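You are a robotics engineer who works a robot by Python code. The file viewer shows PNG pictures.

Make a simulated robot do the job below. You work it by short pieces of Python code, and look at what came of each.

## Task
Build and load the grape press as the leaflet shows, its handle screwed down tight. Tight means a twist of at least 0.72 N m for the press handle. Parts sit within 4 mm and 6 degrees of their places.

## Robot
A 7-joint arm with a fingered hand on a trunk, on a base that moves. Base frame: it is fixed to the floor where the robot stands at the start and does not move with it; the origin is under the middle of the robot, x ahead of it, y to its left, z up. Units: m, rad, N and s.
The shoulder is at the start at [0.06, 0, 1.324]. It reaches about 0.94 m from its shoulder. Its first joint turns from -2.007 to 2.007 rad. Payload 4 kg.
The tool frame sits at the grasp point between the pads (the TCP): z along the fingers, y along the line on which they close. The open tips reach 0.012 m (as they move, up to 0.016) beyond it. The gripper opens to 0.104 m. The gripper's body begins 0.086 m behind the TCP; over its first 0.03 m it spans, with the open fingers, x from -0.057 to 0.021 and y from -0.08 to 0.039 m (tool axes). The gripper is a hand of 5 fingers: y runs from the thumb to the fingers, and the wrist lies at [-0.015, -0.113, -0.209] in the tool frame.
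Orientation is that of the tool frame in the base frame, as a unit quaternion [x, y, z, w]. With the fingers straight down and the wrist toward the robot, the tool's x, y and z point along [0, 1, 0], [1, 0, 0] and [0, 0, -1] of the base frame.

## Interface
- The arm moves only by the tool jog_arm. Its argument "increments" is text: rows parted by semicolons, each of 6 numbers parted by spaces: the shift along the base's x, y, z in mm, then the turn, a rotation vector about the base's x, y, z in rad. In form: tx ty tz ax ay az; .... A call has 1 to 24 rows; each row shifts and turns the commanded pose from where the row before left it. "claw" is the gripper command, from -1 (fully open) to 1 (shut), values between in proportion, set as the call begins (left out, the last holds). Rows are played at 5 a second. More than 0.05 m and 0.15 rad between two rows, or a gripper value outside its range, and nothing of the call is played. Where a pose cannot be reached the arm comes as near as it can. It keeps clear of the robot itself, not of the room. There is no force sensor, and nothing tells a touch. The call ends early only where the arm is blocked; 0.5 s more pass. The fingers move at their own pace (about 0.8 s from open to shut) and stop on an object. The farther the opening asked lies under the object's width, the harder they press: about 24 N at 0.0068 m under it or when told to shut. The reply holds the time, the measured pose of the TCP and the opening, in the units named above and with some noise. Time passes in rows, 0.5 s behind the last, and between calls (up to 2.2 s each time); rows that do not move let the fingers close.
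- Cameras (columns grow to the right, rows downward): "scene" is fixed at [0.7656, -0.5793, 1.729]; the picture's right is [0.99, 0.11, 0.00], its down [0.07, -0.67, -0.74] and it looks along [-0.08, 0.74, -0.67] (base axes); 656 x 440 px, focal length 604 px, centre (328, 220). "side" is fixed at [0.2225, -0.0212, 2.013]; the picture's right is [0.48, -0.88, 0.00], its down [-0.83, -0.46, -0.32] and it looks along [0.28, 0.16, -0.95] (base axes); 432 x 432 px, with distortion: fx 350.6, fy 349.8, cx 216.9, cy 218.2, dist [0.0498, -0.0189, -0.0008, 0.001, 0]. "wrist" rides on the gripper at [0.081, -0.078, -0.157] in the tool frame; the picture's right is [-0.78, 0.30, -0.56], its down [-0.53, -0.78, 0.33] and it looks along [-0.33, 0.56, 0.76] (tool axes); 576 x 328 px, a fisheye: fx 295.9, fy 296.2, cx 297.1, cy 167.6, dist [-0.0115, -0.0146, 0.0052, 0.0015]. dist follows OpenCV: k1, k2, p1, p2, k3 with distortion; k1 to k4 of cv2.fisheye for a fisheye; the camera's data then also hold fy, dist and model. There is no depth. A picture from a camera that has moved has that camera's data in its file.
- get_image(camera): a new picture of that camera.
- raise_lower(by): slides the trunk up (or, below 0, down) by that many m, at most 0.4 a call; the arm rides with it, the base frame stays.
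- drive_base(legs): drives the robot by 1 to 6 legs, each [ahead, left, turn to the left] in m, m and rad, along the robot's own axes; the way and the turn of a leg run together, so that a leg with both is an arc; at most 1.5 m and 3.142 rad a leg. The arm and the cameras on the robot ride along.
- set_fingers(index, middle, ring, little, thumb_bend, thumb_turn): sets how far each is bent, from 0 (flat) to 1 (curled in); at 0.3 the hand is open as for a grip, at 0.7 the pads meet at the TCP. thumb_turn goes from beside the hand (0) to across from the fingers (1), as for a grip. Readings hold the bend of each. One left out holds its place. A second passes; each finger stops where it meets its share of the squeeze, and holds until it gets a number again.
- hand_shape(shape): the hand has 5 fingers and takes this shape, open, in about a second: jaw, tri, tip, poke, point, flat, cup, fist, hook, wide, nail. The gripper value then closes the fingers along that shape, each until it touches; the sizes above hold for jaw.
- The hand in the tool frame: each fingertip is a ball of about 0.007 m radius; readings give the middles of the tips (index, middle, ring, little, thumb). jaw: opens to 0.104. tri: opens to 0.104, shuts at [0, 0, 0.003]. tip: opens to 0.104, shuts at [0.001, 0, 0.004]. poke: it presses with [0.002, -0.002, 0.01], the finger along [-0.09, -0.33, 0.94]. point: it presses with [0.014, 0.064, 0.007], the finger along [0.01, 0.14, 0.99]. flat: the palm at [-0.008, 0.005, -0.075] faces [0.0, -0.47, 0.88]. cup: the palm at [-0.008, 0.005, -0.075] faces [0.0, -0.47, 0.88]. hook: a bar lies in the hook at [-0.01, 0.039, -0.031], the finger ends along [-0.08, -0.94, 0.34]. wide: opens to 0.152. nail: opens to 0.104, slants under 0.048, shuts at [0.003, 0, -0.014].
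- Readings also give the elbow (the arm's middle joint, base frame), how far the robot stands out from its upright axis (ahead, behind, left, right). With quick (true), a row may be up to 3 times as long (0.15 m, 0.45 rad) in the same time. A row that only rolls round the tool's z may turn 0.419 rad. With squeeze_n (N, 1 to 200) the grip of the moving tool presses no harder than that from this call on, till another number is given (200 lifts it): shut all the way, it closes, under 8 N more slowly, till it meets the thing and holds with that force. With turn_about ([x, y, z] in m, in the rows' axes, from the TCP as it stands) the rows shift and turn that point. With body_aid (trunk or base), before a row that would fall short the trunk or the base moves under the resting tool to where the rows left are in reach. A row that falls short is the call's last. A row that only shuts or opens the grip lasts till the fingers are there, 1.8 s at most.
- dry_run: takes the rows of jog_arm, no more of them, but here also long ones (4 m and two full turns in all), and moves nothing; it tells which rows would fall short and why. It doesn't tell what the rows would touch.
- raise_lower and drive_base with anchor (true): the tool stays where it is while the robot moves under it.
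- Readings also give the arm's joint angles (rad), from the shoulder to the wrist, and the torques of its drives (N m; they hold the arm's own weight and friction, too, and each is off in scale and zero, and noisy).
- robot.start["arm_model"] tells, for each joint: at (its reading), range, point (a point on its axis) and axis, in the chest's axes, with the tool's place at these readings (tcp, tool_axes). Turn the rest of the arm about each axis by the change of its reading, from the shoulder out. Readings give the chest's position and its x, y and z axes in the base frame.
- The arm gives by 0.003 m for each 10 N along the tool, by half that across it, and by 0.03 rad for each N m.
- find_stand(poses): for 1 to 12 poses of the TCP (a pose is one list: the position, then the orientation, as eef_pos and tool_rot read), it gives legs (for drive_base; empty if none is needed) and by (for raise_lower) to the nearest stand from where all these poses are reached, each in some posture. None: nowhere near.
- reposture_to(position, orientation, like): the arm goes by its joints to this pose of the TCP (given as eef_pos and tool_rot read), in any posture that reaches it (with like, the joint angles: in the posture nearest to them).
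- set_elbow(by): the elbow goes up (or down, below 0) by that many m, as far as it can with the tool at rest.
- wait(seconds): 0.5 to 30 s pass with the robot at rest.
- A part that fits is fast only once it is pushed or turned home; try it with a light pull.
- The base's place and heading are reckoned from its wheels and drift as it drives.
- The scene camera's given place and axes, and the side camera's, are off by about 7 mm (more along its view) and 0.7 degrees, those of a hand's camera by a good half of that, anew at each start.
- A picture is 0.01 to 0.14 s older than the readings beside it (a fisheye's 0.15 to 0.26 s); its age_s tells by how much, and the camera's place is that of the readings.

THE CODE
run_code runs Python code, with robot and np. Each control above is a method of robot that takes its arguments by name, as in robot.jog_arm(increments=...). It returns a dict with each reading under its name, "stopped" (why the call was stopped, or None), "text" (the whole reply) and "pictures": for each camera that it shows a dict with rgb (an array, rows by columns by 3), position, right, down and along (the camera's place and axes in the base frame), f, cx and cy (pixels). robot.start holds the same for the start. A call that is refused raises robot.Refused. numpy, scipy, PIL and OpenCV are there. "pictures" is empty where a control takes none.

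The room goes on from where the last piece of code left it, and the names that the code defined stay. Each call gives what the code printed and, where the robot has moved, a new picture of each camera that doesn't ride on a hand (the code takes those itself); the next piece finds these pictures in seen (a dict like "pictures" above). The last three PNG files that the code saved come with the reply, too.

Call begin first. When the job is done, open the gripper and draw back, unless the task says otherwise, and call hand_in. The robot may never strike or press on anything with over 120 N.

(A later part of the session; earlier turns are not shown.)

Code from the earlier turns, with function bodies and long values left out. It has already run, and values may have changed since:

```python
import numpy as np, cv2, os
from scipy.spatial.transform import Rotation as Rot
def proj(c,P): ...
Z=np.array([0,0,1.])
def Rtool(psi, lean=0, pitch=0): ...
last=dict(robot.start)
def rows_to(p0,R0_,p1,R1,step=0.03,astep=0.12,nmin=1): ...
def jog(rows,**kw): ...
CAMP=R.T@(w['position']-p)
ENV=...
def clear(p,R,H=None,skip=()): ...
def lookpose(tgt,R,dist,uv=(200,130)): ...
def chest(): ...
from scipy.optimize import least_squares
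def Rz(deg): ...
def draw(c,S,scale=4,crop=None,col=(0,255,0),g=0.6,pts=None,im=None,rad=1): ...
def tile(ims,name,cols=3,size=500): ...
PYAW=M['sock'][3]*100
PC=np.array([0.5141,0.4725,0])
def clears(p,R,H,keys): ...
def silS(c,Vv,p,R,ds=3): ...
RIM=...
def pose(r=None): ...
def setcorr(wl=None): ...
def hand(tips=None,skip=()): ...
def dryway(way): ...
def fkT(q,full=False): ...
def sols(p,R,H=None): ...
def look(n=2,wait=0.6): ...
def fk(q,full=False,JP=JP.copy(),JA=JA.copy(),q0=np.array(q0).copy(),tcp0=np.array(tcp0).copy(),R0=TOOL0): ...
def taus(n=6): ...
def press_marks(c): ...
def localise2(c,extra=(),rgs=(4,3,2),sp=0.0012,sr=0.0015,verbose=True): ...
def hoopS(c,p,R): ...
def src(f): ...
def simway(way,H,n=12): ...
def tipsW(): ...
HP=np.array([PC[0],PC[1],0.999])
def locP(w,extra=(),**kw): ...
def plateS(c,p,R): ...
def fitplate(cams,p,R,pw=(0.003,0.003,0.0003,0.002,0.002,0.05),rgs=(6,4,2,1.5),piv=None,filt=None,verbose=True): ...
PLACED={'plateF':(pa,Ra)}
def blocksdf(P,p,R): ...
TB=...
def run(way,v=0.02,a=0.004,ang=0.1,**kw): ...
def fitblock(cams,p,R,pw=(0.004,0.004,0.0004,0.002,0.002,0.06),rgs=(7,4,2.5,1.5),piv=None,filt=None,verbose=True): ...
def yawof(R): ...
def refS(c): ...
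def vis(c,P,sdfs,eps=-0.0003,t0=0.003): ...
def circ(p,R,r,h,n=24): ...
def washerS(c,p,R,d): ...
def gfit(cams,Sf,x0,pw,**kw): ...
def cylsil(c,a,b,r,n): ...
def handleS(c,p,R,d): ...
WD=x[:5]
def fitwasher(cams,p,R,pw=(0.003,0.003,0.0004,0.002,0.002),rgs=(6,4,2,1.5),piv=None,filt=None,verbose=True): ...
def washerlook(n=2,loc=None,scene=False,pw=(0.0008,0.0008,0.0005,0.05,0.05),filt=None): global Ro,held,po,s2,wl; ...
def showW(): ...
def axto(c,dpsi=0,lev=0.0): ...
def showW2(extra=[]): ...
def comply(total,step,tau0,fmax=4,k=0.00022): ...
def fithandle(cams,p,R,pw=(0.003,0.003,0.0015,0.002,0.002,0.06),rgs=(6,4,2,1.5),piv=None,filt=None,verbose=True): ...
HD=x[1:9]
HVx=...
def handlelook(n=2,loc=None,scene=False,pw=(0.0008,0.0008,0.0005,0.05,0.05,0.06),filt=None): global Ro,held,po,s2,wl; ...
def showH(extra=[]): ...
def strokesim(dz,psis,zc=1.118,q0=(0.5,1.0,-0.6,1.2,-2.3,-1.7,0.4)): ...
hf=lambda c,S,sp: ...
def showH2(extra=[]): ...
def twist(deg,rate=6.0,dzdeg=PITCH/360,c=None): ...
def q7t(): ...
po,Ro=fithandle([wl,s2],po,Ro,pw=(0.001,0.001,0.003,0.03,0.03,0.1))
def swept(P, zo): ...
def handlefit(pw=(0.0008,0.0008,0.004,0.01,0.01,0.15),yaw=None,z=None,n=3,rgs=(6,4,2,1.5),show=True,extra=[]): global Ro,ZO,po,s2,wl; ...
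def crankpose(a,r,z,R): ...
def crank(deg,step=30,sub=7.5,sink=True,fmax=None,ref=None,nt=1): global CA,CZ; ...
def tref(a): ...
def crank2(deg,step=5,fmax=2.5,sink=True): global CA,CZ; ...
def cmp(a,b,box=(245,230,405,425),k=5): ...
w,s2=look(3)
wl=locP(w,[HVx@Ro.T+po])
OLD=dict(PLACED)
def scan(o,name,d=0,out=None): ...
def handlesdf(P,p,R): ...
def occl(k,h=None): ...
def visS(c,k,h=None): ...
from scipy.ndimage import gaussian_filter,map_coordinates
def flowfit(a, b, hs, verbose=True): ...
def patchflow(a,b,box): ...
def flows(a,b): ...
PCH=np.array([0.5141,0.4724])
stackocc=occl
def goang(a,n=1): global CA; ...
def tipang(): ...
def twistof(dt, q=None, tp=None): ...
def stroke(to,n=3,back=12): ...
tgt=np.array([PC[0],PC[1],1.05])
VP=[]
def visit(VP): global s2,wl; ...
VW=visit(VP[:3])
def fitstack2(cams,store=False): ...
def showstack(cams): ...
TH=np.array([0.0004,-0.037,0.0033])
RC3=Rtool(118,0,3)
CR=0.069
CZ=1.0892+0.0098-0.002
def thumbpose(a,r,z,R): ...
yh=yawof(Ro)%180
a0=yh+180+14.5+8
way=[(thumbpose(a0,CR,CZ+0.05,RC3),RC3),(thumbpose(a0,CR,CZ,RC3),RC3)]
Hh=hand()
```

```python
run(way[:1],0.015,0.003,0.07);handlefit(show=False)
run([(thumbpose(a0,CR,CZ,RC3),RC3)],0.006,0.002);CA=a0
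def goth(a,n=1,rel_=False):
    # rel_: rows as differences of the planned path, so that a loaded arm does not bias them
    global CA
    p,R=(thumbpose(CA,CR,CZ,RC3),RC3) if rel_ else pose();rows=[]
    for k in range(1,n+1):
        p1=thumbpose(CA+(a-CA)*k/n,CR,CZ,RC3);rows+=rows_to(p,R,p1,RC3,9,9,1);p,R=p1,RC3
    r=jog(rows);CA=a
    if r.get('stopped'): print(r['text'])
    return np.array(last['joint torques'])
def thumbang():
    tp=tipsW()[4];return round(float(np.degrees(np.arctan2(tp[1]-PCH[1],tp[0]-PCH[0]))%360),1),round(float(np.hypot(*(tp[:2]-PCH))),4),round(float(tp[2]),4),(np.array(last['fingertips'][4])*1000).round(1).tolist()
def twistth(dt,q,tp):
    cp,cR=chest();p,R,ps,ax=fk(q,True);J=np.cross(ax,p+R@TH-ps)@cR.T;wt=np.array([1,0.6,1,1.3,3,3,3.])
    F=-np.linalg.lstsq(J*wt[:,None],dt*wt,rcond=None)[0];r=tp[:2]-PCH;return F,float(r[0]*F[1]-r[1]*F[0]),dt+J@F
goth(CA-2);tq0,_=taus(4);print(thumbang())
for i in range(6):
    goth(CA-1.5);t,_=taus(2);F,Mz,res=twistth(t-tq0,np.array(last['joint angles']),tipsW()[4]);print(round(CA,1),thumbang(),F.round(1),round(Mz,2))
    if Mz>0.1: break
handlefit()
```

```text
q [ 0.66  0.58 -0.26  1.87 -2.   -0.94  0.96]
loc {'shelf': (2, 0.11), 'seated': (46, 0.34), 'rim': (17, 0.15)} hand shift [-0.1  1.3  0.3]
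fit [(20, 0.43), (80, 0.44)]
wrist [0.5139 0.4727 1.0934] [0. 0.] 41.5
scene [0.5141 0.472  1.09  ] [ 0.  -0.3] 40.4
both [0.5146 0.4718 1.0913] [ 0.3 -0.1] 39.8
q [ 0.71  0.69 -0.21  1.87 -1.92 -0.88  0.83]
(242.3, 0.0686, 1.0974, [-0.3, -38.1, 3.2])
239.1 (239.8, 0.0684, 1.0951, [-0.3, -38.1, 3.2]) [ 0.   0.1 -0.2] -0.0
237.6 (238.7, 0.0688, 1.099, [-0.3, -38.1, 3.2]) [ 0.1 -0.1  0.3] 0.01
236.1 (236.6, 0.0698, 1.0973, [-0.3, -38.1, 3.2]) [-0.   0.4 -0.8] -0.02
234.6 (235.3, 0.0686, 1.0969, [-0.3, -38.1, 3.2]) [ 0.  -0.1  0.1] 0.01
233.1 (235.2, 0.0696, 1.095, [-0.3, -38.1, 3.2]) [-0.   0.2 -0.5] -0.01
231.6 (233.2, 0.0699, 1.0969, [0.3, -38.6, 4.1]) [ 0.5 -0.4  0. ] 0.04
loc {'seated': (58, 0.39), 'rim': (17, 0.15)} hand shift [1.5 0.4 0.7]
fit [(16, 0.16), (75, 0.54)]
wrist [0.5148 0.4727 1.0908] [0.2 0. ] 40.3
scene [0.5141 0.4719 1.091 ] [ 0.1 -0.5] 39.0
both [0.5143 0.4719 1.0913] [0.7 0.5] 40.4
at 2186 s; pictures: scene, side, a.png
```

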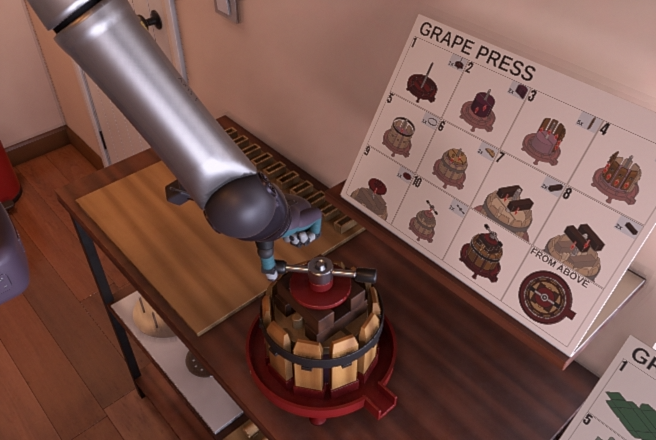

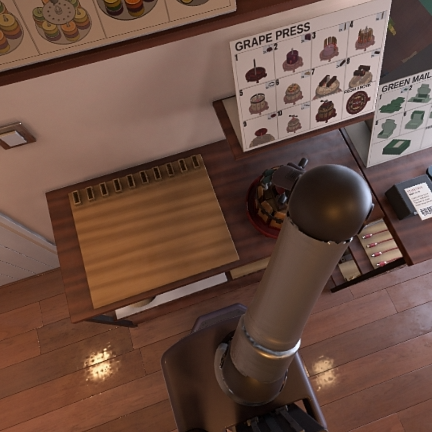

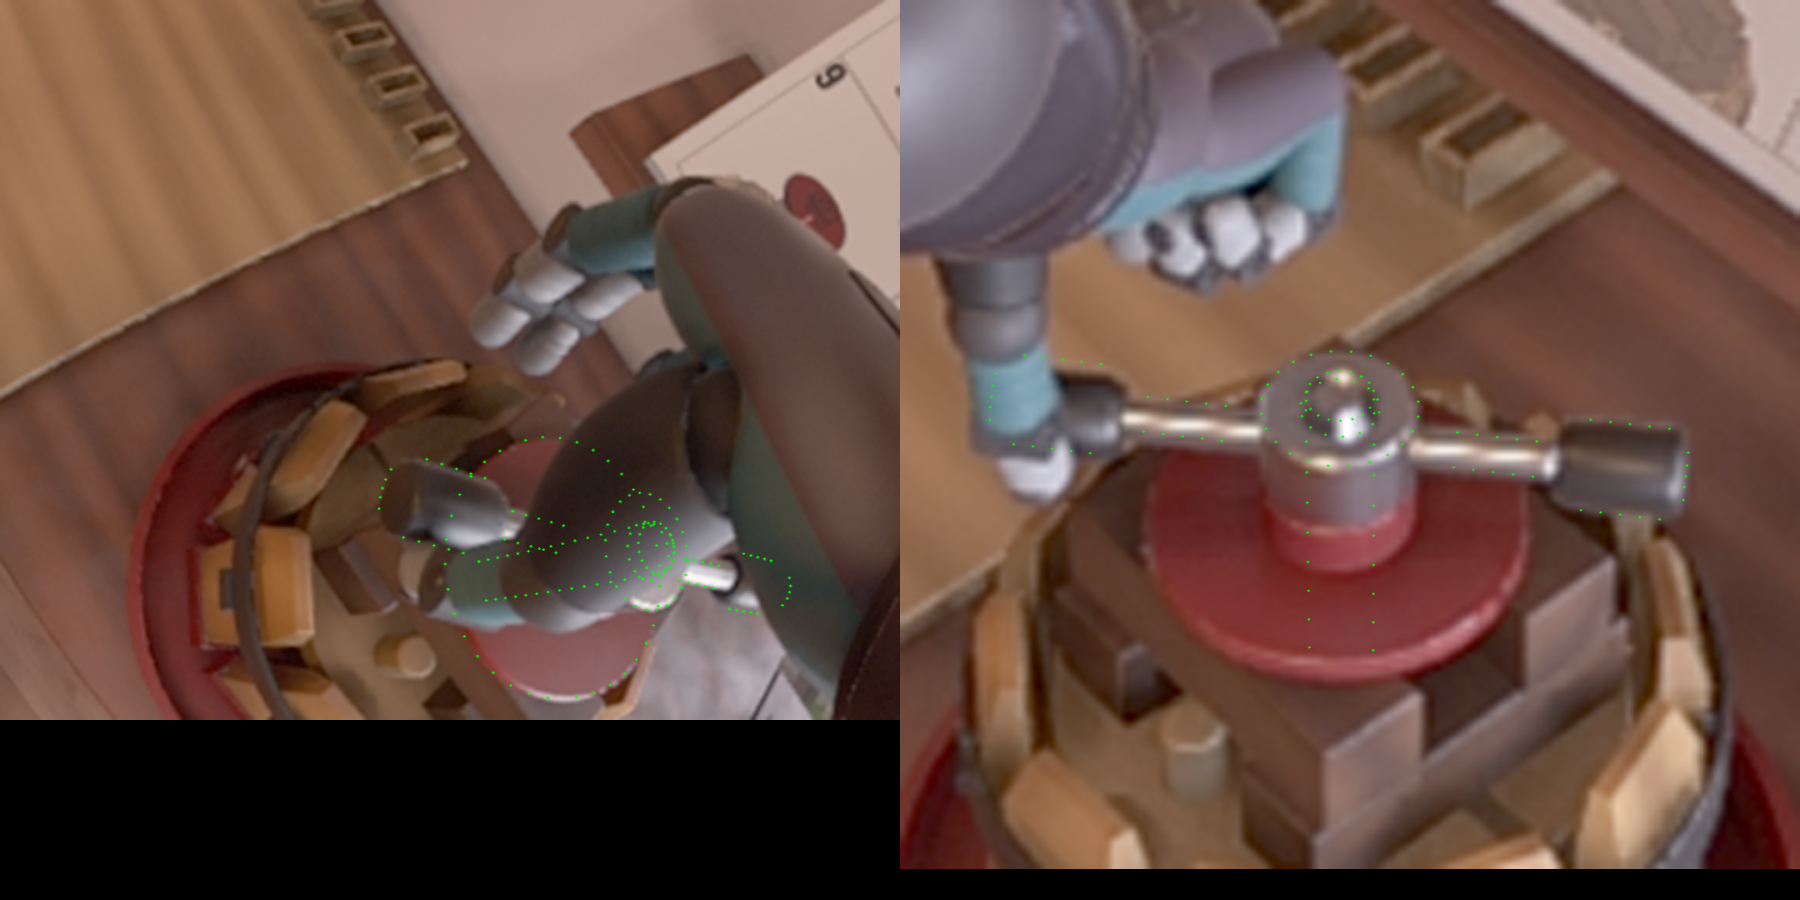

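```python
S6=s2;CZ+=0.001
goth(CA+3);goth(CA-2);tq0,_=taus(3);print(round(CA,1),thumbang())
for i in range(5):
    t=goth(CA-1.5,1,True);F,Mz,res=twistth(t-tq0,np.array(last['joint angles']),tipsW()[4]);print(round(CA,1),thumbang(),F.round(1),round(Mz,2),res.round(2))
    if Mz>0.5: break
aload=CA
goth(CA+7,1,True);t,_=taus(2);print(round(CA,1),thumbang(),twistth(t-tq0,np.array(last['joint angles']),tipsW()[4])[:2])
```

```text
232.6 (235.1, 0.0683, 1.0991, [-0.2, -38.3, 3.0])
231.1 (234.4, 0.0689, 1.0993, [-0.5, -38.9, 2.4]) [ 0.7 -1.   0.7] 0.08 [ 0.41  0.15  0.13  0.09  0.08 -0.03 -0.05]
229.6 (232.6, 0.0678, 1.1005, [0.0, -39.6, 2.7]) [ 1.7 -1.9  2.1] 0.17 [-0.68 -0.33 -0.26 -0.08 -0.1   0.06  0.05]
228.1 (232.9, 0.0668, 1.0989, [0.0, -39.6, 2.7]) [ 3.6 -4.4  2.6] 0.37 [-0.61 -0.19 -0.28 -0.1  -0.09  0.03  0.05]
226.6 (234.1, 0.0673, 1.0982, [-1.5, -40.4, 3.1]) [ 5.2 -4.6  1.3] 0.46 [-0.18 -0.55 -0.06  0.2   0.05  0.05 -0.07]
225.1 (234.0, 0.0671, 1.0981, [-1.5, -40.4, 3.1]) [ 6.  -6.2  2.3] 0.57 [-0.49 -0.29 -0.3   0.04 -0.02  0.02 -0.04]
232.1 (233.5, 0.0677, 1.099, [1.2, -35.9, 3.0]) (array([ 2.8085, -3.031 ,  1.3296]), 0.274975975659131)
at 2194 s; pictures: scene, side
```

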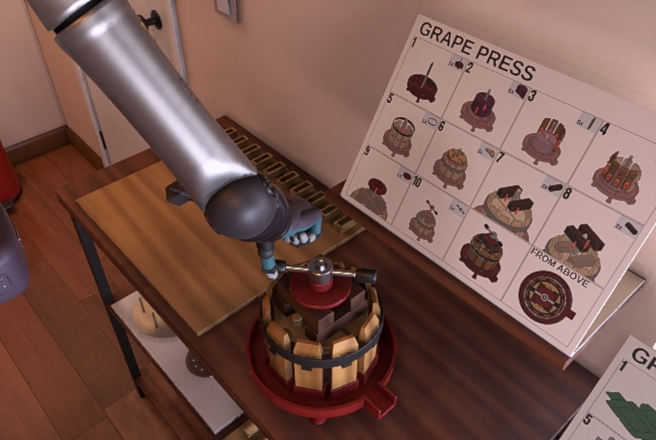

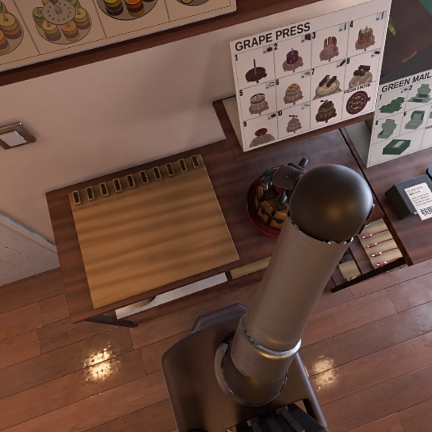

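```python
goth(CA+6,1,True);goth(236);goth(233.5);print(thumbang());Hprev=(po,Ro)
t1=goth(198,5,True);q1=np.array(last['joint angles']);tp1=tipsW()[4];ta=thumbang()
goth(CA+28,3,True);print('loaded',ta,'after',thumbang())
goth(232);REF=[]
for a in (230,226,222):
    goth(a);t,_=taus(3);REF.append((thumbang()[0],t));print(a,thumbang(),t.round(2))
K=np.polyfit([r[0] for r in REF]+[235.0],np.array([r[1] for r in REF]+[tq0]),1);p,R=fkT(q1);a=np.degrees(np.arctan2(*((p+R@TH)[:2]-PCH)[::-1]))%360
F,Mz,res=twistth(t1-(K[0]*a+K[1]),q1,tp1);print(a,F.round(1),'twist',round(Mz,2),res.round(2),twistth(t1-REF[0][1],q1,tp1)[:2])
handlefit(yaw=19,rgs=(10,6,4,2,1.5))
flowfit(S6,s2,[Hprev,(po,Ro)]);flows(S6,s2);cmp(S6,s2)
```

```text
(236.0, 0.0676, 1.0983, [-0.3, -38.5, 2.9])
loaded (229.7, 0.068, 1.1005, [0.1, -55.2, 2.1]) after (223.9, 0.0706, 1.0979, [0.7, -29.1, 2.9])
230 (228.6, 0.0673, 1.0989, [0.5, -38.0, 2.9]) [ -0.31 -15.94  -1.25  -3.78   0.68  -0.67  -0.01]
226 (226.4, 0.0698, 1.0976, [0.5, -38.0, 2.9]) [ -0.33 -16.13  -1.23  -3.8    0.67  -0.68  -0.01]
222 (225.5, 0.0689, 1.0996, [0.5, -39.2, 2.7]) [ -1.95 -16.04   0.47  -4.05   1.11  -1.28   0.04]
209.19302290394697 [ 15.8 -25.1   3.7] twist 1.92 [-1.72  0.32 -1.26 -0.39 -0.24 -0.04  0.06] (array([ 17.8256, -27.5726,   4.1485]), 2.133604587167169)
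loc {'seated': (16, 0.96), 'rim': (16, 0.06)} hand shift [0.2 1.2 0.9]
fit [(26, 0.47), (58, 0.56)]
wrist [0.5125 0.4742 1.0884] [-0.1  0.2] 18.7
scene [0.5152 0.4734 1.0903] [0.  0.2] 22.2
both [0.513  0.4749 1.0874] [-0.1  0.3] 22.7
turn deg, sink mm {'L': (2.53, 2.99, 17.0), 'R': (-2.87, 6.56, 29.0), 'N': (-1.91, 1.24, 40.0), 'F': (-9.81, 12.72, 14.0)} all [0.14 4.12]
{'spout': [-0.18, 0.03], 'foot': [-3.12, -0.82], 'rimL': [-3.34, -0.27], 'staveN': [-1.72, -0.71], 'knob': [-1.54, -0.92], 'blockN': [-1.98, 0.23], 'washer': [-3.0, -1.22], 'board': [-0.05, -0.04]}
at 2208 s; pictures: scene, side, a.png, b.png
```

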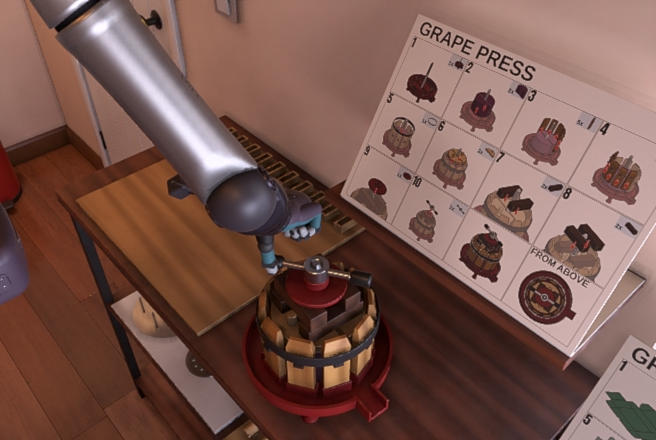

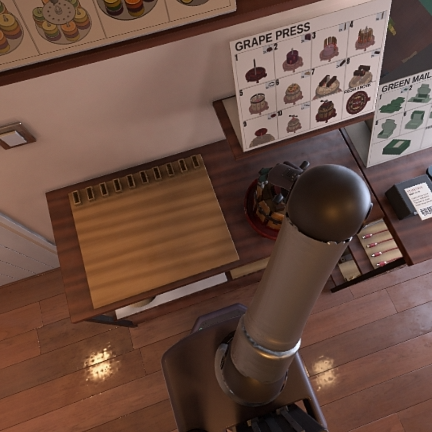

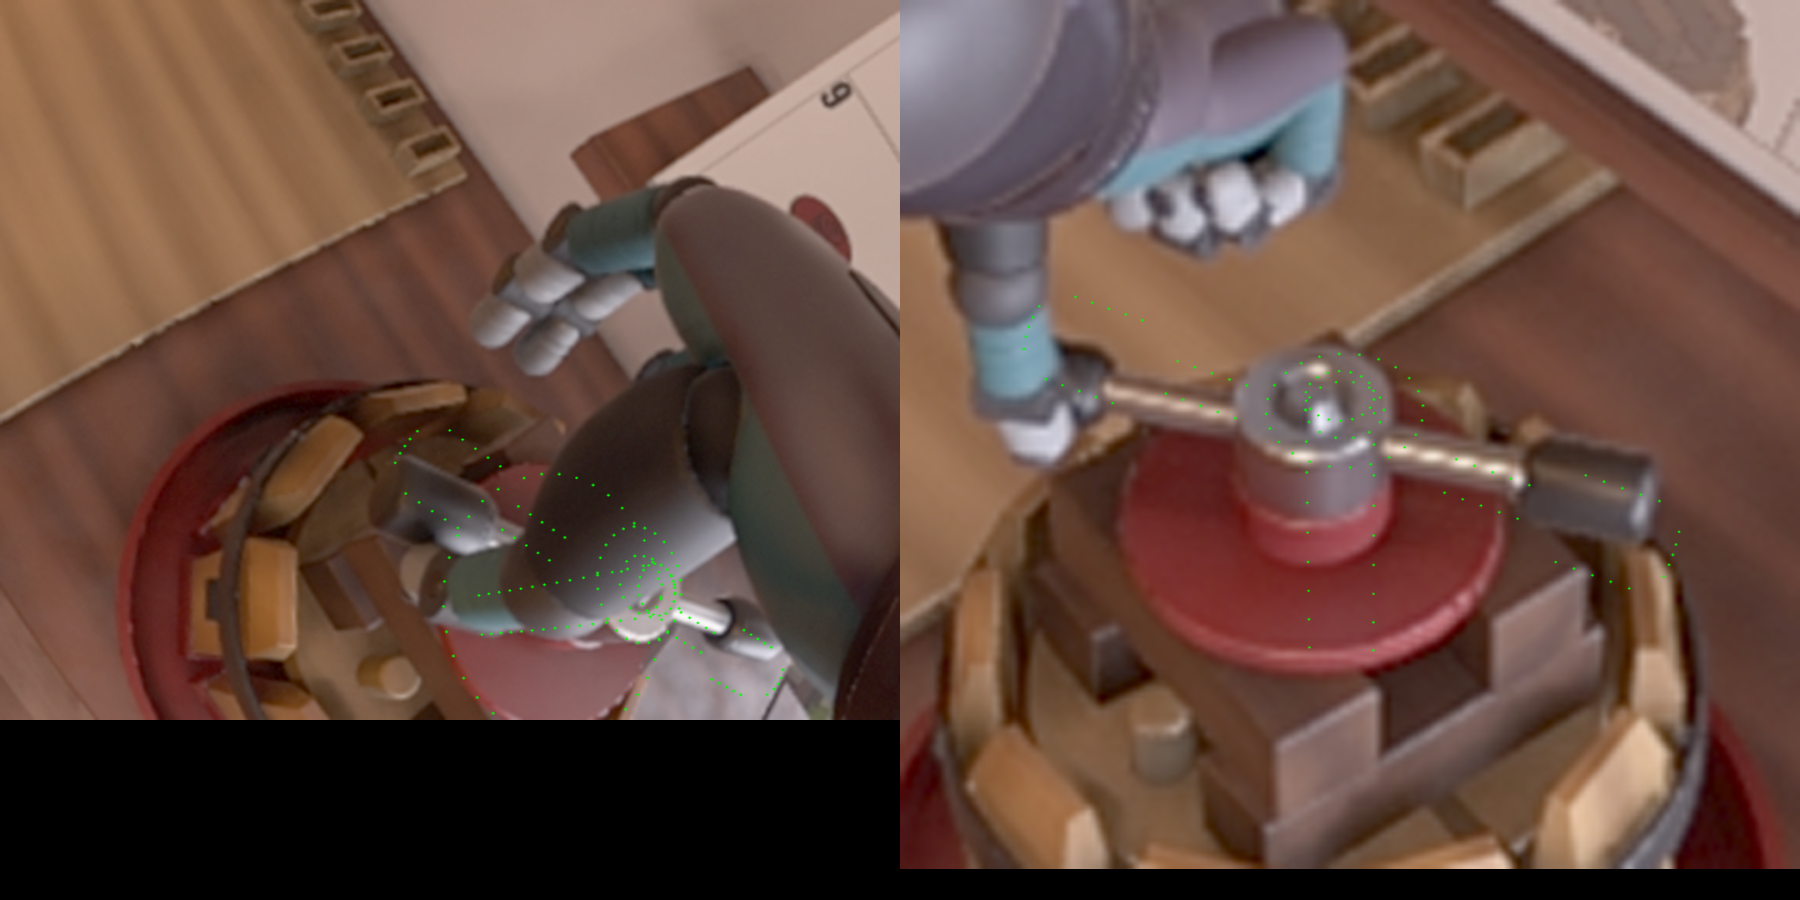

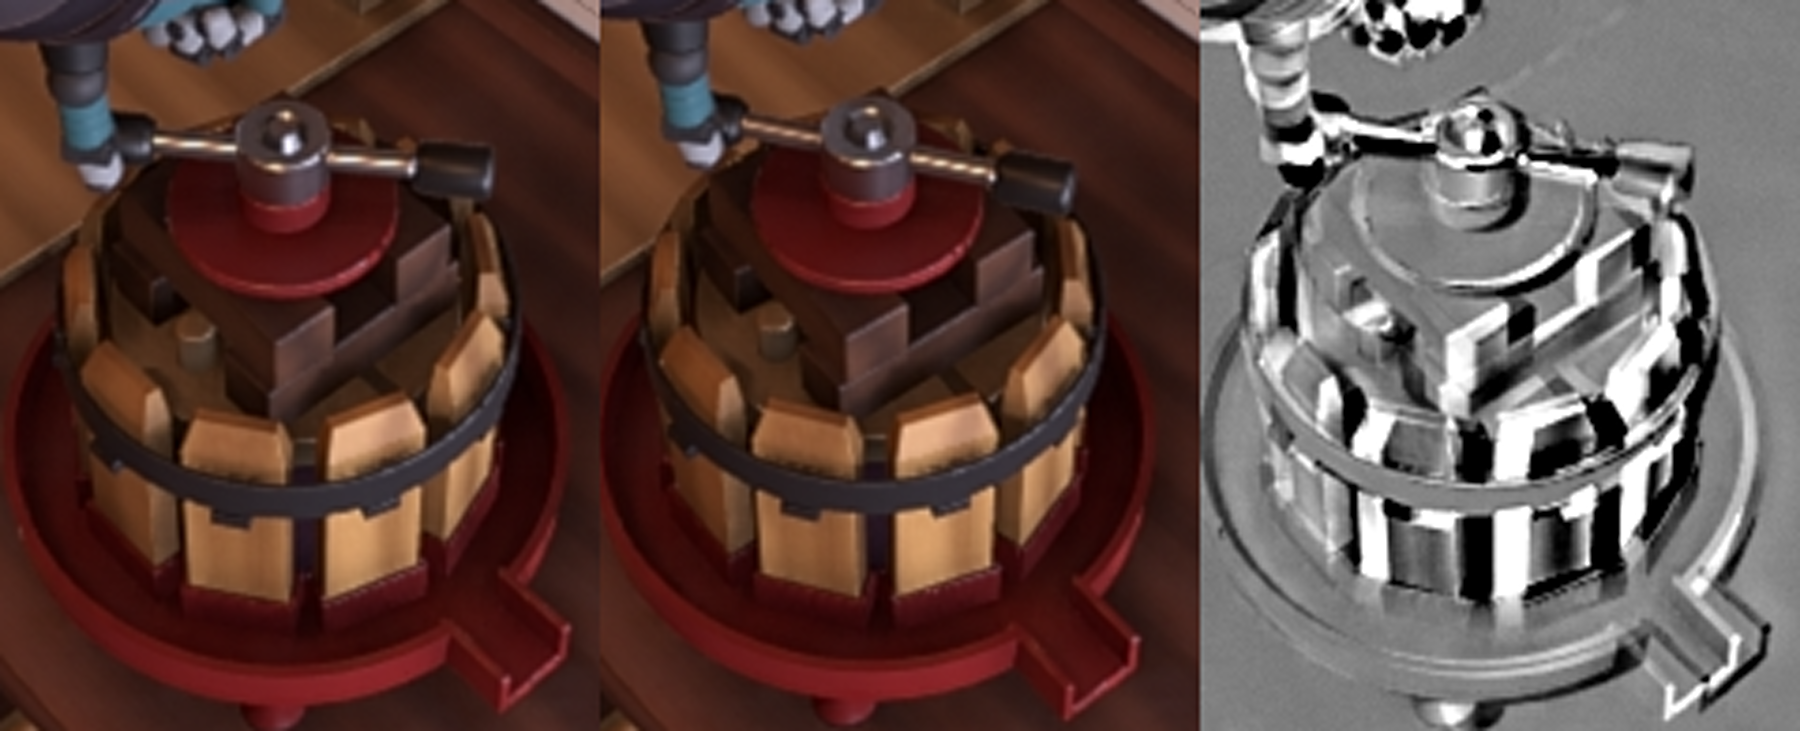

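```python
goth(CA+10,2,True);t,_=taus(2);print(thumbang(),t.round(2))
p,R=pose();run([(p+Z*0.06,R)],0.006,0.002)
w,s2=look(3);S7=s2;cmp(S6,s2)
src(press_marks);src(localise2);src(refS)
```

```text
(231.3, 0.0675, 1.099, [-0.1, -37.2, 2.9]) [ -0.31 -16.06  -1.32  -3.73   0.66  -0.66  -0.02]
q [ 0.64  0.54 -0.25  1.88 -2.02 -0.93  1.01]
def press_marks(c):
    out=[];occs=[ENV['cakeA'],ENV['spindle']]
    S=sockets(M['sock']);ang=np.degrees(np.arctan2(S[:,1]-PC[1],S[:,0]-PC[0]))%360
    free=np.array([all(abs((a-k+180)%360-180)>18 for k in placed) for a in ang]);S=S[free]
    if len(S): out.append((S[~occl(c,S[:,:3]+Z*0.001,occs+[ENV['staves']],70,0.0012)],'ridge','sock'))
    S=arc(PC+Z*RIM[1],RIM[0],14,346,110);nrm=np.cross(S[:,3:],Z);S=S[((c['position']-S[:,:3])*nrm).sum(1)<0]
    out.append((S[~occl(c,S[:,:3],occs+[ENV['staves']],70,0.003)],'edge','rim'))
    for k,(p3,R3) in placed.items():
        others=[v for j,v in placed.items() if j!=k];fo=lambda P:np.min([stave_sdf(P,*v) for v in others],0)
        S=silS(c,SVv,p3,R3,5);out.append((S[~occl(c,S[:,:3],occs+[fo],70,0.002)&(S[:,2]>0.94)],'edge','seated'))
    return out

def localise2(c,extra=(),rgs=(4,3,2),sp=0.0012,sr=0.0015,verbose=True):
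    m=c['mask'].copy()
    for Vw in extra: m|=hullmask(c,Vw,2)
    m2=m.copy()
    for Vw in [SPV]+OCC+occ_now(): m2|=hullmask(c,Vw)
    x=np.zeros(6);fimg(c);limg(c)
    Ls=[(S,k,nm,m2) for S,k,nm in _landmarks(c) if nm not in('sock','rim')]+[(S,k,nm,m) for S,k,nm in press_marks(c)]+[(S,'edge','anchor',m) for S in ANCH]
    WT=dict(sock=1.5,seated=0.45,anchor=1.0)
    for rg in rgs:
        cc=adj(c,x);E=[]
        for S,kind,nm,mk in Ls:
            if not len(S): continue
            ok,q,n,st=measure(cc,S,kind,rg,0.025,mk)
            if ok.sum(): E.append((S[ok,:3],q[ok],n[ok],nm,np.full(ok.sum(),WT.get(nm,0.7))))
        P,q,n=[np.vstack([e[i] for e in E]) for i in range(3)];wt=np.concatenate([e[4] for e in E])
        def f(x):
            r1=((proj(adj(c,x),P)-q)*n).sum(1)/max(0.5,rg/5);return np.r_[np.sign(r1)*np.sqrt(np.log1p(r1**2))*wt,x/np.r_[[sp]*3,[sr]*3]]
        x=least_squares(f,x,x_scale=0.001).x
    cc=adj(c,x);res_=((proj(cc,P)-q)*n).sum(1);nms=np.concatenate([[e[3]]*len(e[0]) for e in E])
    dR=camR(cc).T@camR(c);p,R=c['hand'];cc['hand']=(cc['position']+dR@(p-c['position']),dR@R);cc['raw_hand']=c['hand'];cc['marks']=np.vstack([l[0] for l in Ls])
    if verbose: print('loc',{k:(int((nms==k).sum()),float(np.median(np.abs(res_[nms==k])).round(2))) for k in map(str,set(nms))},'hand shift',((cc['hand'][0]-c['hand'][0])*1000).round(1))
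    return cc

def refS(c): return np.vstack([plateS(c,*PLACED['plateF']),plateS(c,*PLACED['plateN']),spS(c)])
at 2213 s; pictures: scene, side, b.png
```

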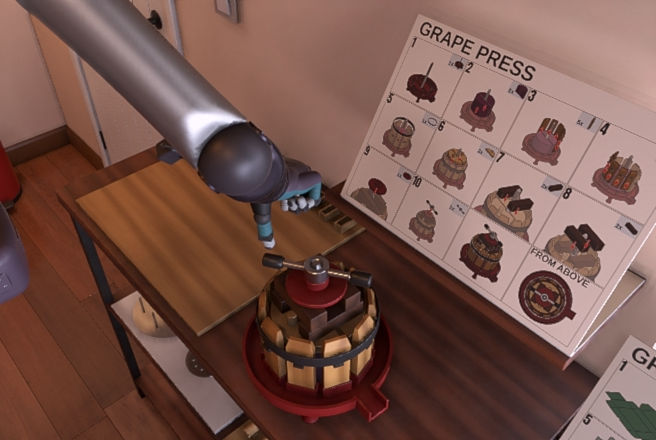

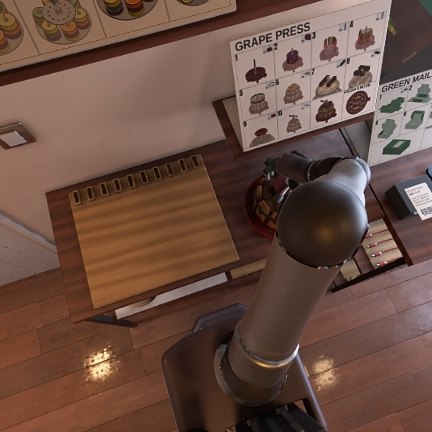

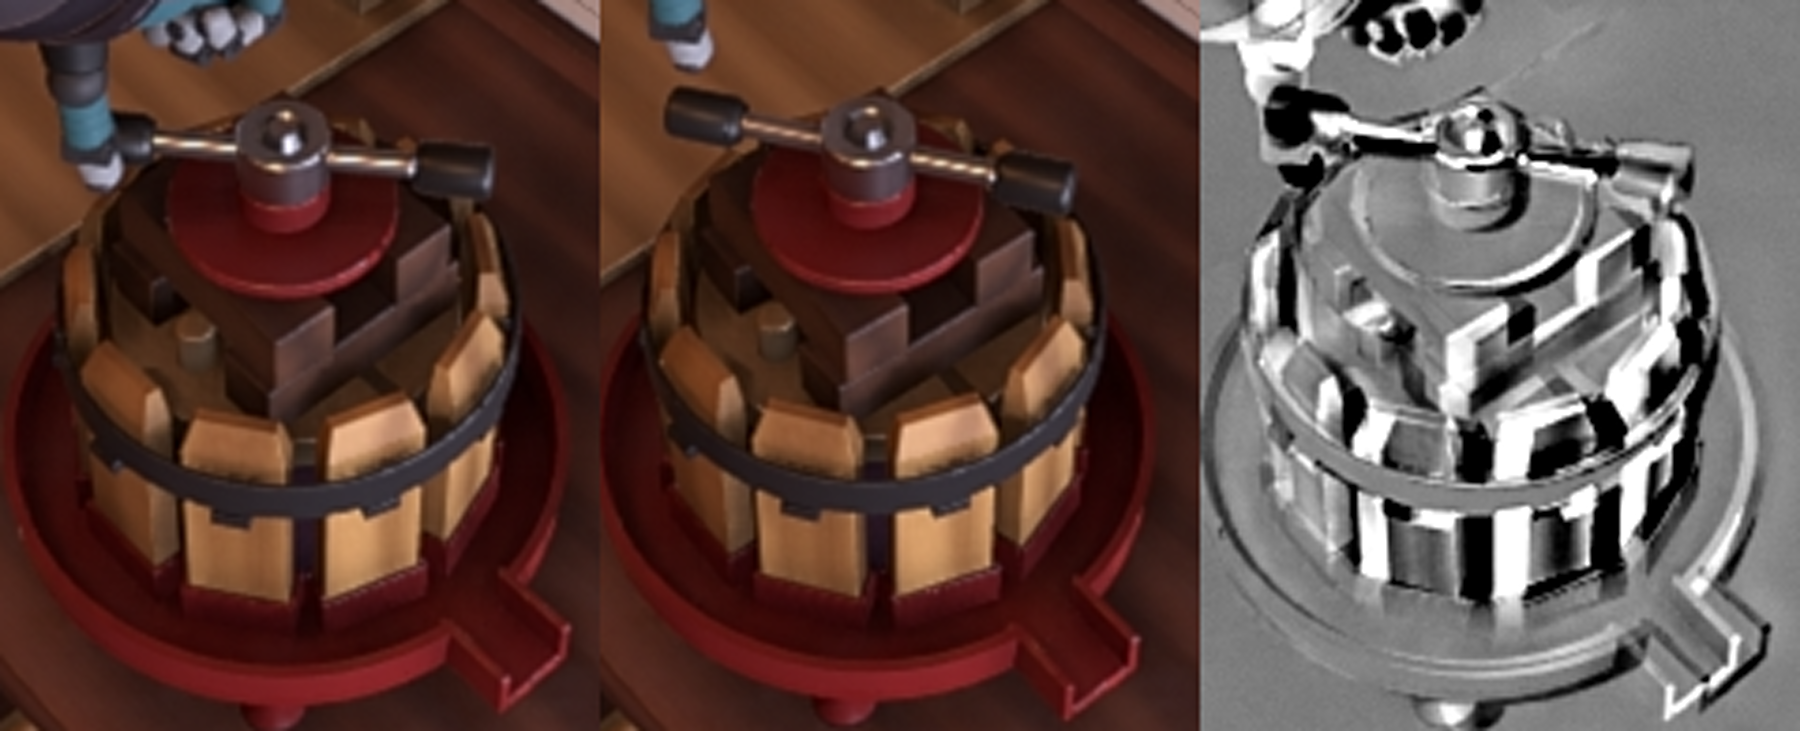

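```python
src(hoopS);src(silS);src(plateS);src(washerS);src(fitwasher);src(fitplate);print(HP,RIM,PC)
def rigid(x):
    c_=np.array([PC[0],PC[1],0.87]);dR=Rot.from_rotvec(x[3:6]).as_matrix();return lambda P:(P-c_)@dR.T+c_+x[:3],dR
def camfor(c,x):
    # the camera as it stands in the frame of the moved press
    c_=np.array([PC[0],PC[1],0.87]);dR=Rot.from_rotvec(x[3:6]).as_matrix();o=dict(c)
    o['position']=dR.T@(c['position']-c_-x[:3])+c_
    for k in ('right','down','along'): o[k]=dR.T@c[k]
    if 'hand' in c: o['hand']=(dR.T@(c['hand'][0]-c_-x[:3])+c_,dR.T@c['hand'][1])
    return o
print([k for k in s2.keys()])
```

```text
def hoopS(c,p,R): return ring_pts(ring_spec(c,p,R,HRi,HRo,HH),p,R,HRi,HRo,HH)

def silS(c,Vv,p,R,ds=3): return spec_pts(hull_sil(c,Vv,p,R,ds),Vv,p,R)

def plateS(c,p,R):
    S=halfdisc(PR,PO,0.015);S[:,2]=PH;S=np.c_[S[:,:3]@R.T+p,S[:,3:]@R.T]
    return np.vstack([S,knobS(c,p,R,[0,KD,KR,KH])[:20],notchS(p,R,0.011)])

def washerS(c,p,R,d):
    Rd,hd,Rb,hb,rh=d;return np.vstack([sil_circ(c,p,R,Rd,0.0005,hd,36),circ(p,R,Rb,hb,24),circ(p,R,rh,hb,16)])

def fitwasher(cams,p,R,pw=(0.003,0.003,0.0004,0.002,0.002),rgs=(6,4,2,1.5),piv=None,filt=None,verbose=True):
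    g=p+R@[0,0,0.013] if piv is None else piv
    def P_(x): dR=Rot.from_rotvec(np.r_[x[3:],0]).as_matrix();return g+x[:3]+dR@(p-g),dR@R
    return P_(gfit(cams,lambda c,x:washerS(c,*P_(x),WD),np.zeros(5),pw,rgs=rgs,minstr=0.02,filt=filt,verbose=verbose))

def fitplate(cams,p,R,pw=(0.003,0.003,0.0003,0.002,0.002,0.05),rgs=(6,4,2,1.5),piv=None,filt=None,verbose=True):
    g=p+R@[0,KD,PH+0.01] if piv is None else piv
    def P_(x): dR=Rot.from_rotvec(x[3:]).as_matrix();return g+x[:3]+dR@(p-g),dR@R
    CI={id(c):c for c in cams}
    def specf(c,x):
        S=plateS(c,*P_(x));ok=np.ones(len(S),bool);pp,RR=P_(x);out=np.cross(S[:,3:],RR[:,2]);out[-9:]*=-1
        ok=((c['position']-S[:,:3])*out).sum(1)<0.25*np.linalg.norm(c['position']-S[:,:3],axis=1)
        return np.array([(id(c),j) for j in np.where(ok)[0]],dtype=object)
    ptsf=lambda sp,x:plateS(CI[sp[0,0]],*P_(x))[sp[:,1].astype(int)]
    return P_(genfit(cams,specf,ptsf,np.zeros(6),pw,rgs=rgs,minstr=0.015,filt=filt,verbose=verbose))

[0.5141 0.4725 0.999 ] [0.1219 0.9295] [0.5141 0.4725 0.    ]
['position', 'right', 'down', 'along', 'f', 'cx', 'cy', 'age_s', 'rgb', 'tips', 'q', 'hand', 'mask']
at 2213 s; pictures: none, as the robot has not moved
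```

```python
def groupS(c):
    G={};hs=[(np.r_[PCH,1.0892],Rz(40))]
    oc=[(lambda P,v=v:blocksdf(P,*v)) for j,v in PLACED.items() if j.startswith('block')]+[ENV['washer'],lambda P:handlesdf(P,*hs[0]),ENV['plates']]
    pm=press_marks(c);S=np.vstack([s for s,k,nm in pm if nm=='seated' and len(s)]);S=S[vis(c,S[:,:3],oc+[ENV['hoop']],0.0003)]
    G['staves']=S;G['rim']=np.vstack([s for s,k,nm in pm if nm=='rim'])
    S=hoopS(c,HP,np.eye(3));G['hoop']=S[((S[:,:2]-PC[:2])@(c['position'][:2]-PC[:2]))>0]
    for k in 'LRNF': G[k]=visS(c,k,hs[0])
    S=np.vstack([plateS(c,*PLACED['plateN']),plateS(c,*PLACED['plateF'])]);G['plates']=S[vis(c,S[:,:3],oc[:-1]+[ENV['staves'],ENV['hoop']],0.0003)]
    S=washerS(c,*PLACED['washer'],WD)[:36];G['washer']=S[vis(c,S[:,:3],[oc[-2]],0.001)]
    S=handleS(c,*hs[0],HD);G['handle']=S[S[:,0]>PCH[0]-0.035]
    return G
def align(a,b,S,x0,pw):
    f_=lambda c:gaussian_filter(np.sqrt(np.asarray(c['rgb'],float).mean(2)),0.8);A_,B_=f_(a),f_(b)
    o=np.arange(-2,2.1,0.5)
    def prof(I,P,T_):
        uv=proj(a,P);t=proj(a,P+T_*0.001)-uv;t/=np.linalg.norm(t,axis=1)[:,None];n=np.c_[-t[:,1],t[:,0]];G=uv[:,None]-0.5+o[None,:,None]*n[:,None]
        v=map_coordinates(I,[G[...,1],G[...,0]],order=3,prefilter=False);return v-v.mean(1,keepdims=True)
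    a0=prof(A_,S[:,:3],S[:,3:6]);sc=np.maximum(np.linalg.norm(a0,axis=1),0.8)[:,None]
    def f(x):
        F_,dR=rigid(x);return np.r_[((prof(B_,F_(S[:,:3]),S[:,3:6]@dR.T)-a0)/sc).ravel()/0.08,(x-x0)/pw]
    r=least_squares(f,x0,x_scale=0.001,loss='soft_l1');return r.x,r.cost/len(S)
G=groupS(S6);print({k:len(v) for k,v in G.items()})
SB=np.vstack([G['staves'],G['rim']]);best=[]
for du in (-0.005,-0.003):
  for dv in (-0.002,0.0,0.002):
    for da in (-3,-4.5):
        best.append(align(S6,S7,SB,np.array([du,dv,0,0,0,np.radians(da)]),np.array([0.01,0.01,1e-5,1e-5,1e-5,0.1])))
best.sort(key=lambda a:a[1]);XB=best[0][0];print([((b[0][:2]*1000).round(1),np.degrees(b[0][5]).round(2),round(b[1],2)) for b in best[:4]])
x,cst=align(S6,S7,SB,XB,np.array([0.01,0.01,0.003,0.03,0.03,0.1]));print('free',(x[:3]*1000).round(1),np.degrees(x[3:]).round(2),cst)
for k,S in G.items():
    x,cst=align(S6,S7,S,XB,np.array([0.0006,0.0006,0.0003,1e-5,1e-5,0.03]));print(k,((x-XB)[:3]*1000).round(2),np.degrees((x-XB)[5]).round(2),round(cst,2))
c7=camfor(S7,XB);Sall=np.vstack(list(G.values()))
tile([draw(S6,Sall,6,(240,235,405,425)),draw(c7,Sall,6,(240,235,405,425))],'a.png',2,950)
```

```text
{'staves': 111, 'rim': 28, 'hoop': 90, 'L': 17, 'R': 32, 'N': 44, 'F': 19, 'plates': 24, 'washer': 25, 'handle': 72}
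[(array([-5.9, -2.9]), np.float64(-4.08), np.float64(9.14)), (array([-5.9, -2.9]), np.float64(-4.08), np.float64(9.14)), (array([-5.9, -2.9]), np.float64(-4.08), np.float64(9.14)), (array([-5.9, -2.9]), np.float64(-4.08), np.float64(9.14))]
free [-4.5 -4.7  1.3] [-0.42 -0.18 -4.02] 8.93332385095161
staves [-0.06  0.19 -0.26] -0.14 8.24
rim [-0.2   1.19 -0.04] 5.42 4.22
hoop [-0.01  0.02 -0.25] 0.57 7.87
L [ 0.33  0.37 -0.02] -0.37 2.77
R [0.41 0.62 0.05] -0.56 3.55
N [-0.37  0.95 -1.54] -0.49 5.57
F [0.46 0.54 0.07] -0.54 2.26
plates [0.86 0.03 0.01] -0.44 4.56
washer [0.78 0.2  0.27] -4.35 6.49
handle [ 0.26  0.16 -0.18] -1.09 11.72
at 2213 s; pictures: a.png
```

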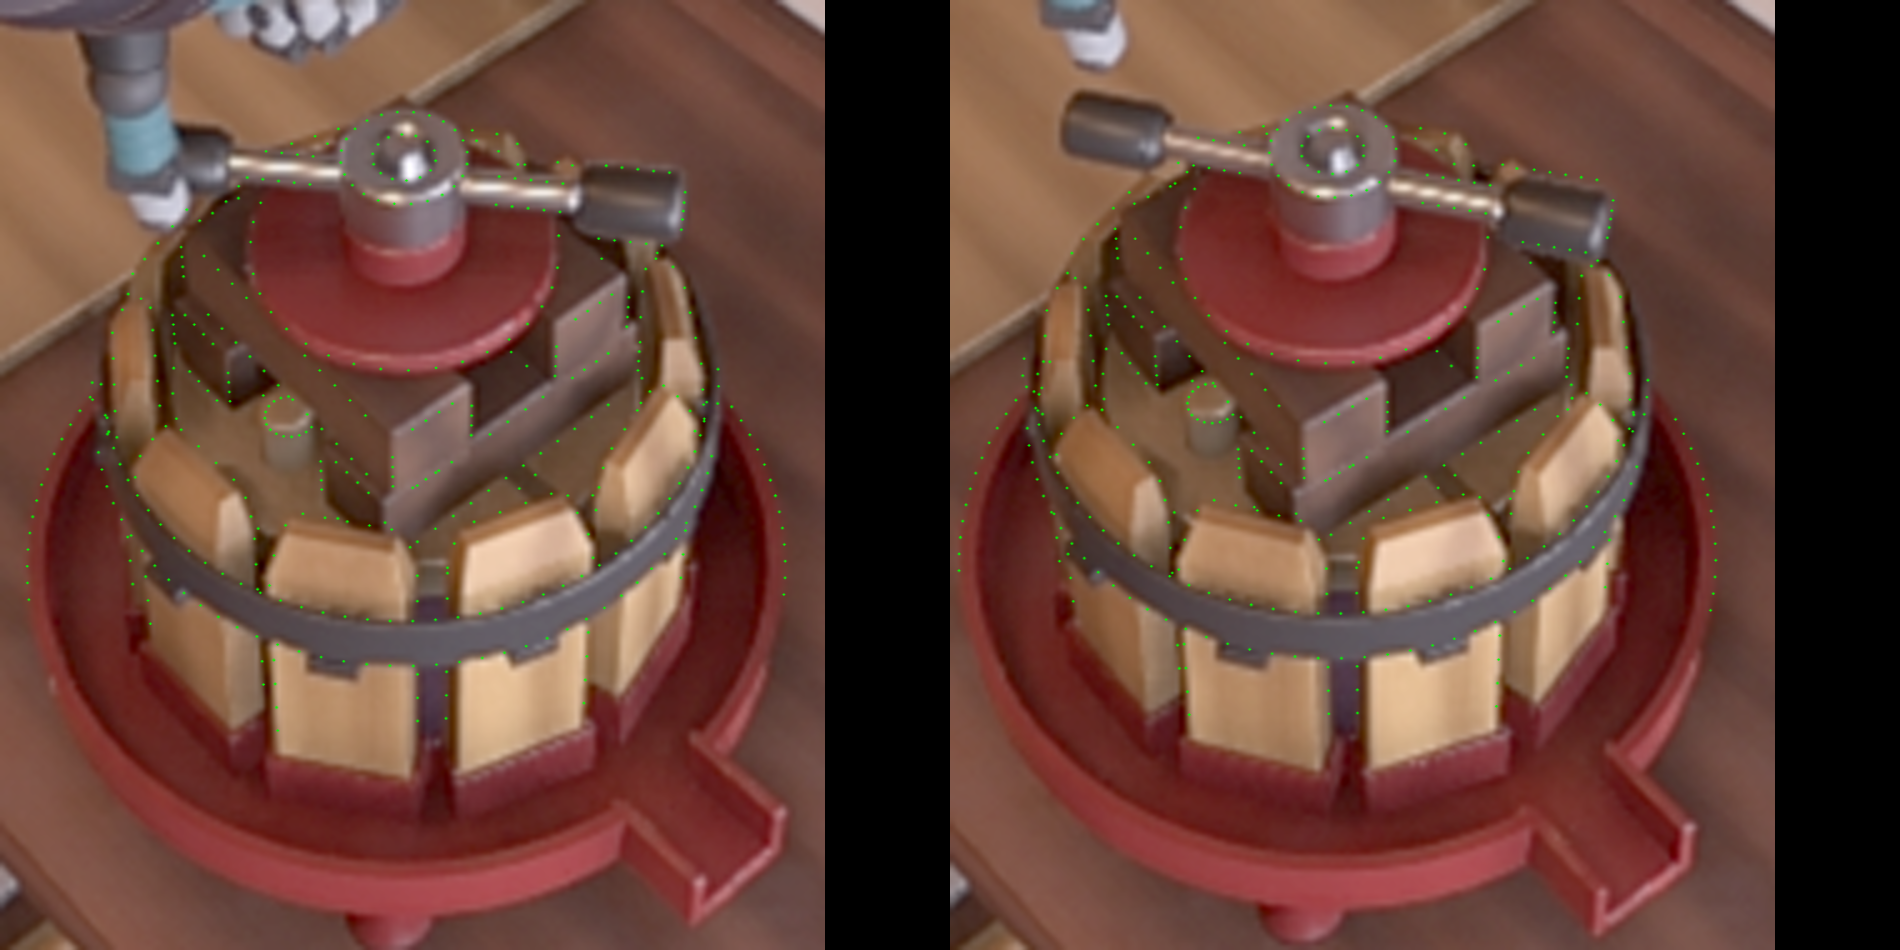

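```python
XB[:2]+=[0.0004,0.0004]
F_,dRB=rigid(XB);PCH=F_(np.array([[0.5141,0.4724,1.0]]))[0,:2]
po,Ro=fithandle([S7],np.r_[PCH,1.0892],Rz(35.3),pw=(0.0008,0.0008,0.0005,0.005,0.005,0.05));print(PCH,po,yawof(Ro))
yh=yawof(Ro);a0=yh+180+14.5+7;CR=0.070;CZ=1.098
run([(thumbpose(a0,CR,CZ+0.04,RC3),RC3),(thumbpose(a0,CR,CZ,RC3),RC3)],0.006,0.002);CA=a0
goth(CA-2);tq0,_=taus(4);print(thumbang());w,S8=look(3)
for i in range(16):
    t=goth(CA-1.2,1,True);F,Mz,res=twistth(t-tq0,np.array(last['joint angles']),tipsW()[4]);print(round(CA,1),thumbang(),F.round(1),round(Mz,2))
    if Mz>0.82: break
t,_=taus(2);print('held',twistth(t-tq0,np.array(last['joint angles']),tipsW()[4])[:2])
goth(CA+9,2,True);goth(CA+10,2,True);t,_=taus(2);print(thumbang(),twistth(t-tq0,np.array(last['joint angles']),tipsW()[4])[:2])
w,s2=look(3);cmp(S8,s2);flows(S8,s2);print('far grip',patchflow(S8,s2,(345,265,378,292)))
```

```text
fit [(84, 0.29)]
[0.5086 0.4699] [0.5081 0.4695 1.0891] 32.99144396716821
q [ 0.7   0.67 -0.18  1.91 -1.89 -0.84  0.81]
(232.8, 0.0693, 1.0996, [-0.1, -37.2, 2.9])
231.3 (232.7, 0.0693, 1.0997, [-0.1, -37.2, 2.9]) [ 0.1 -0.6  0.2] 0.03
230.1 (232.0, 0.0674, 1.0998, [-0.1, -37.2, 2.9]) [ 0.2 -0.5  0.5] 0.03
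228.9 (230.5, 0.0683, 1.1, [-0.1, -37.2, 2.9]) [-0.1 -0.7  0.3] 0.03
227.7 (229.7, 0.0683, 1.1, [-0.1, -37.2, 2.9]) [ 0.3 -0.5  0.8] 0.04
226.5 (226.6, 0.0676, 1.1006, [-0.1, -37.2, 2.9]) [-0.1 -1.3  1.7] 0.06
225.3 (228.1, 0.0671, 1.0997, [-0.1, -38.2, 3.2]) [ 0.2 -1.1  0.7] 0.06
224.1 (226.6, 0.069, 1.0994, [0.0, -38.6, 3.3]) [ 0.4 -1.4  0.4] 0.08
222.9 (226.3, 0.0692, 1.0998, [0.0, -38.6, 3.3]) [ 1.2 -1.4  1.8] 0.13
221.7 (226.1, 0.0669, 1.1009, [-1.5, -40.3, 2.9]) [ 1.9 -1.7 -0.2] 0.17
220.5 (226.0, 0.0686, 1.1002, [-1.5, -40.3, 2.9]) [ 3.2 -3.6  1.9] 0.33
219.3 (223.9, 0.0685, 1.1009, [0.2, -39.7, 2.8]) [ 4.6 -5.3 -0.2] 0.48
218.1 (224.0, 0.0686, 1.101, [0.2, -39.7, 2.8]) [ 5.5 -7.3  2.5] 0.62
216.9 (224.2, 0.0676, 1.1012, [-0.2, -40.3, 2.6]) [ 5.9 -8.5  1.3] 0.69
215.7 (224.6, 0.0682, 1.1005, [-0.2, -40.3, 2.6]) [  7.3 -10.8   2. ] 0.87
held (array([  8.3359, -11.8367,   1.652 ]), 0.981681615757289)
(237.1, 0.0684, 1.098, [-0.7, -36.9, 3.0]) (array([ 0.0095,  0.04  , -0.4081]), -0.000938493507863794)
{'spout': [-0.01, 0.0], 'foot': [-0.01, -0.01], 'rimL': [-0.0, -0.04], 'staveN': [-0.0, -0.0], 'knob': [-0.01, -0.01], 'blockN': [-0.01, -0.01], 'washer': [-0.01, 0.0], 'board': [0.01, -0.0]}
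far grip [0.   0.01]
at 2234 s; pictures: scene, side, b.png
```

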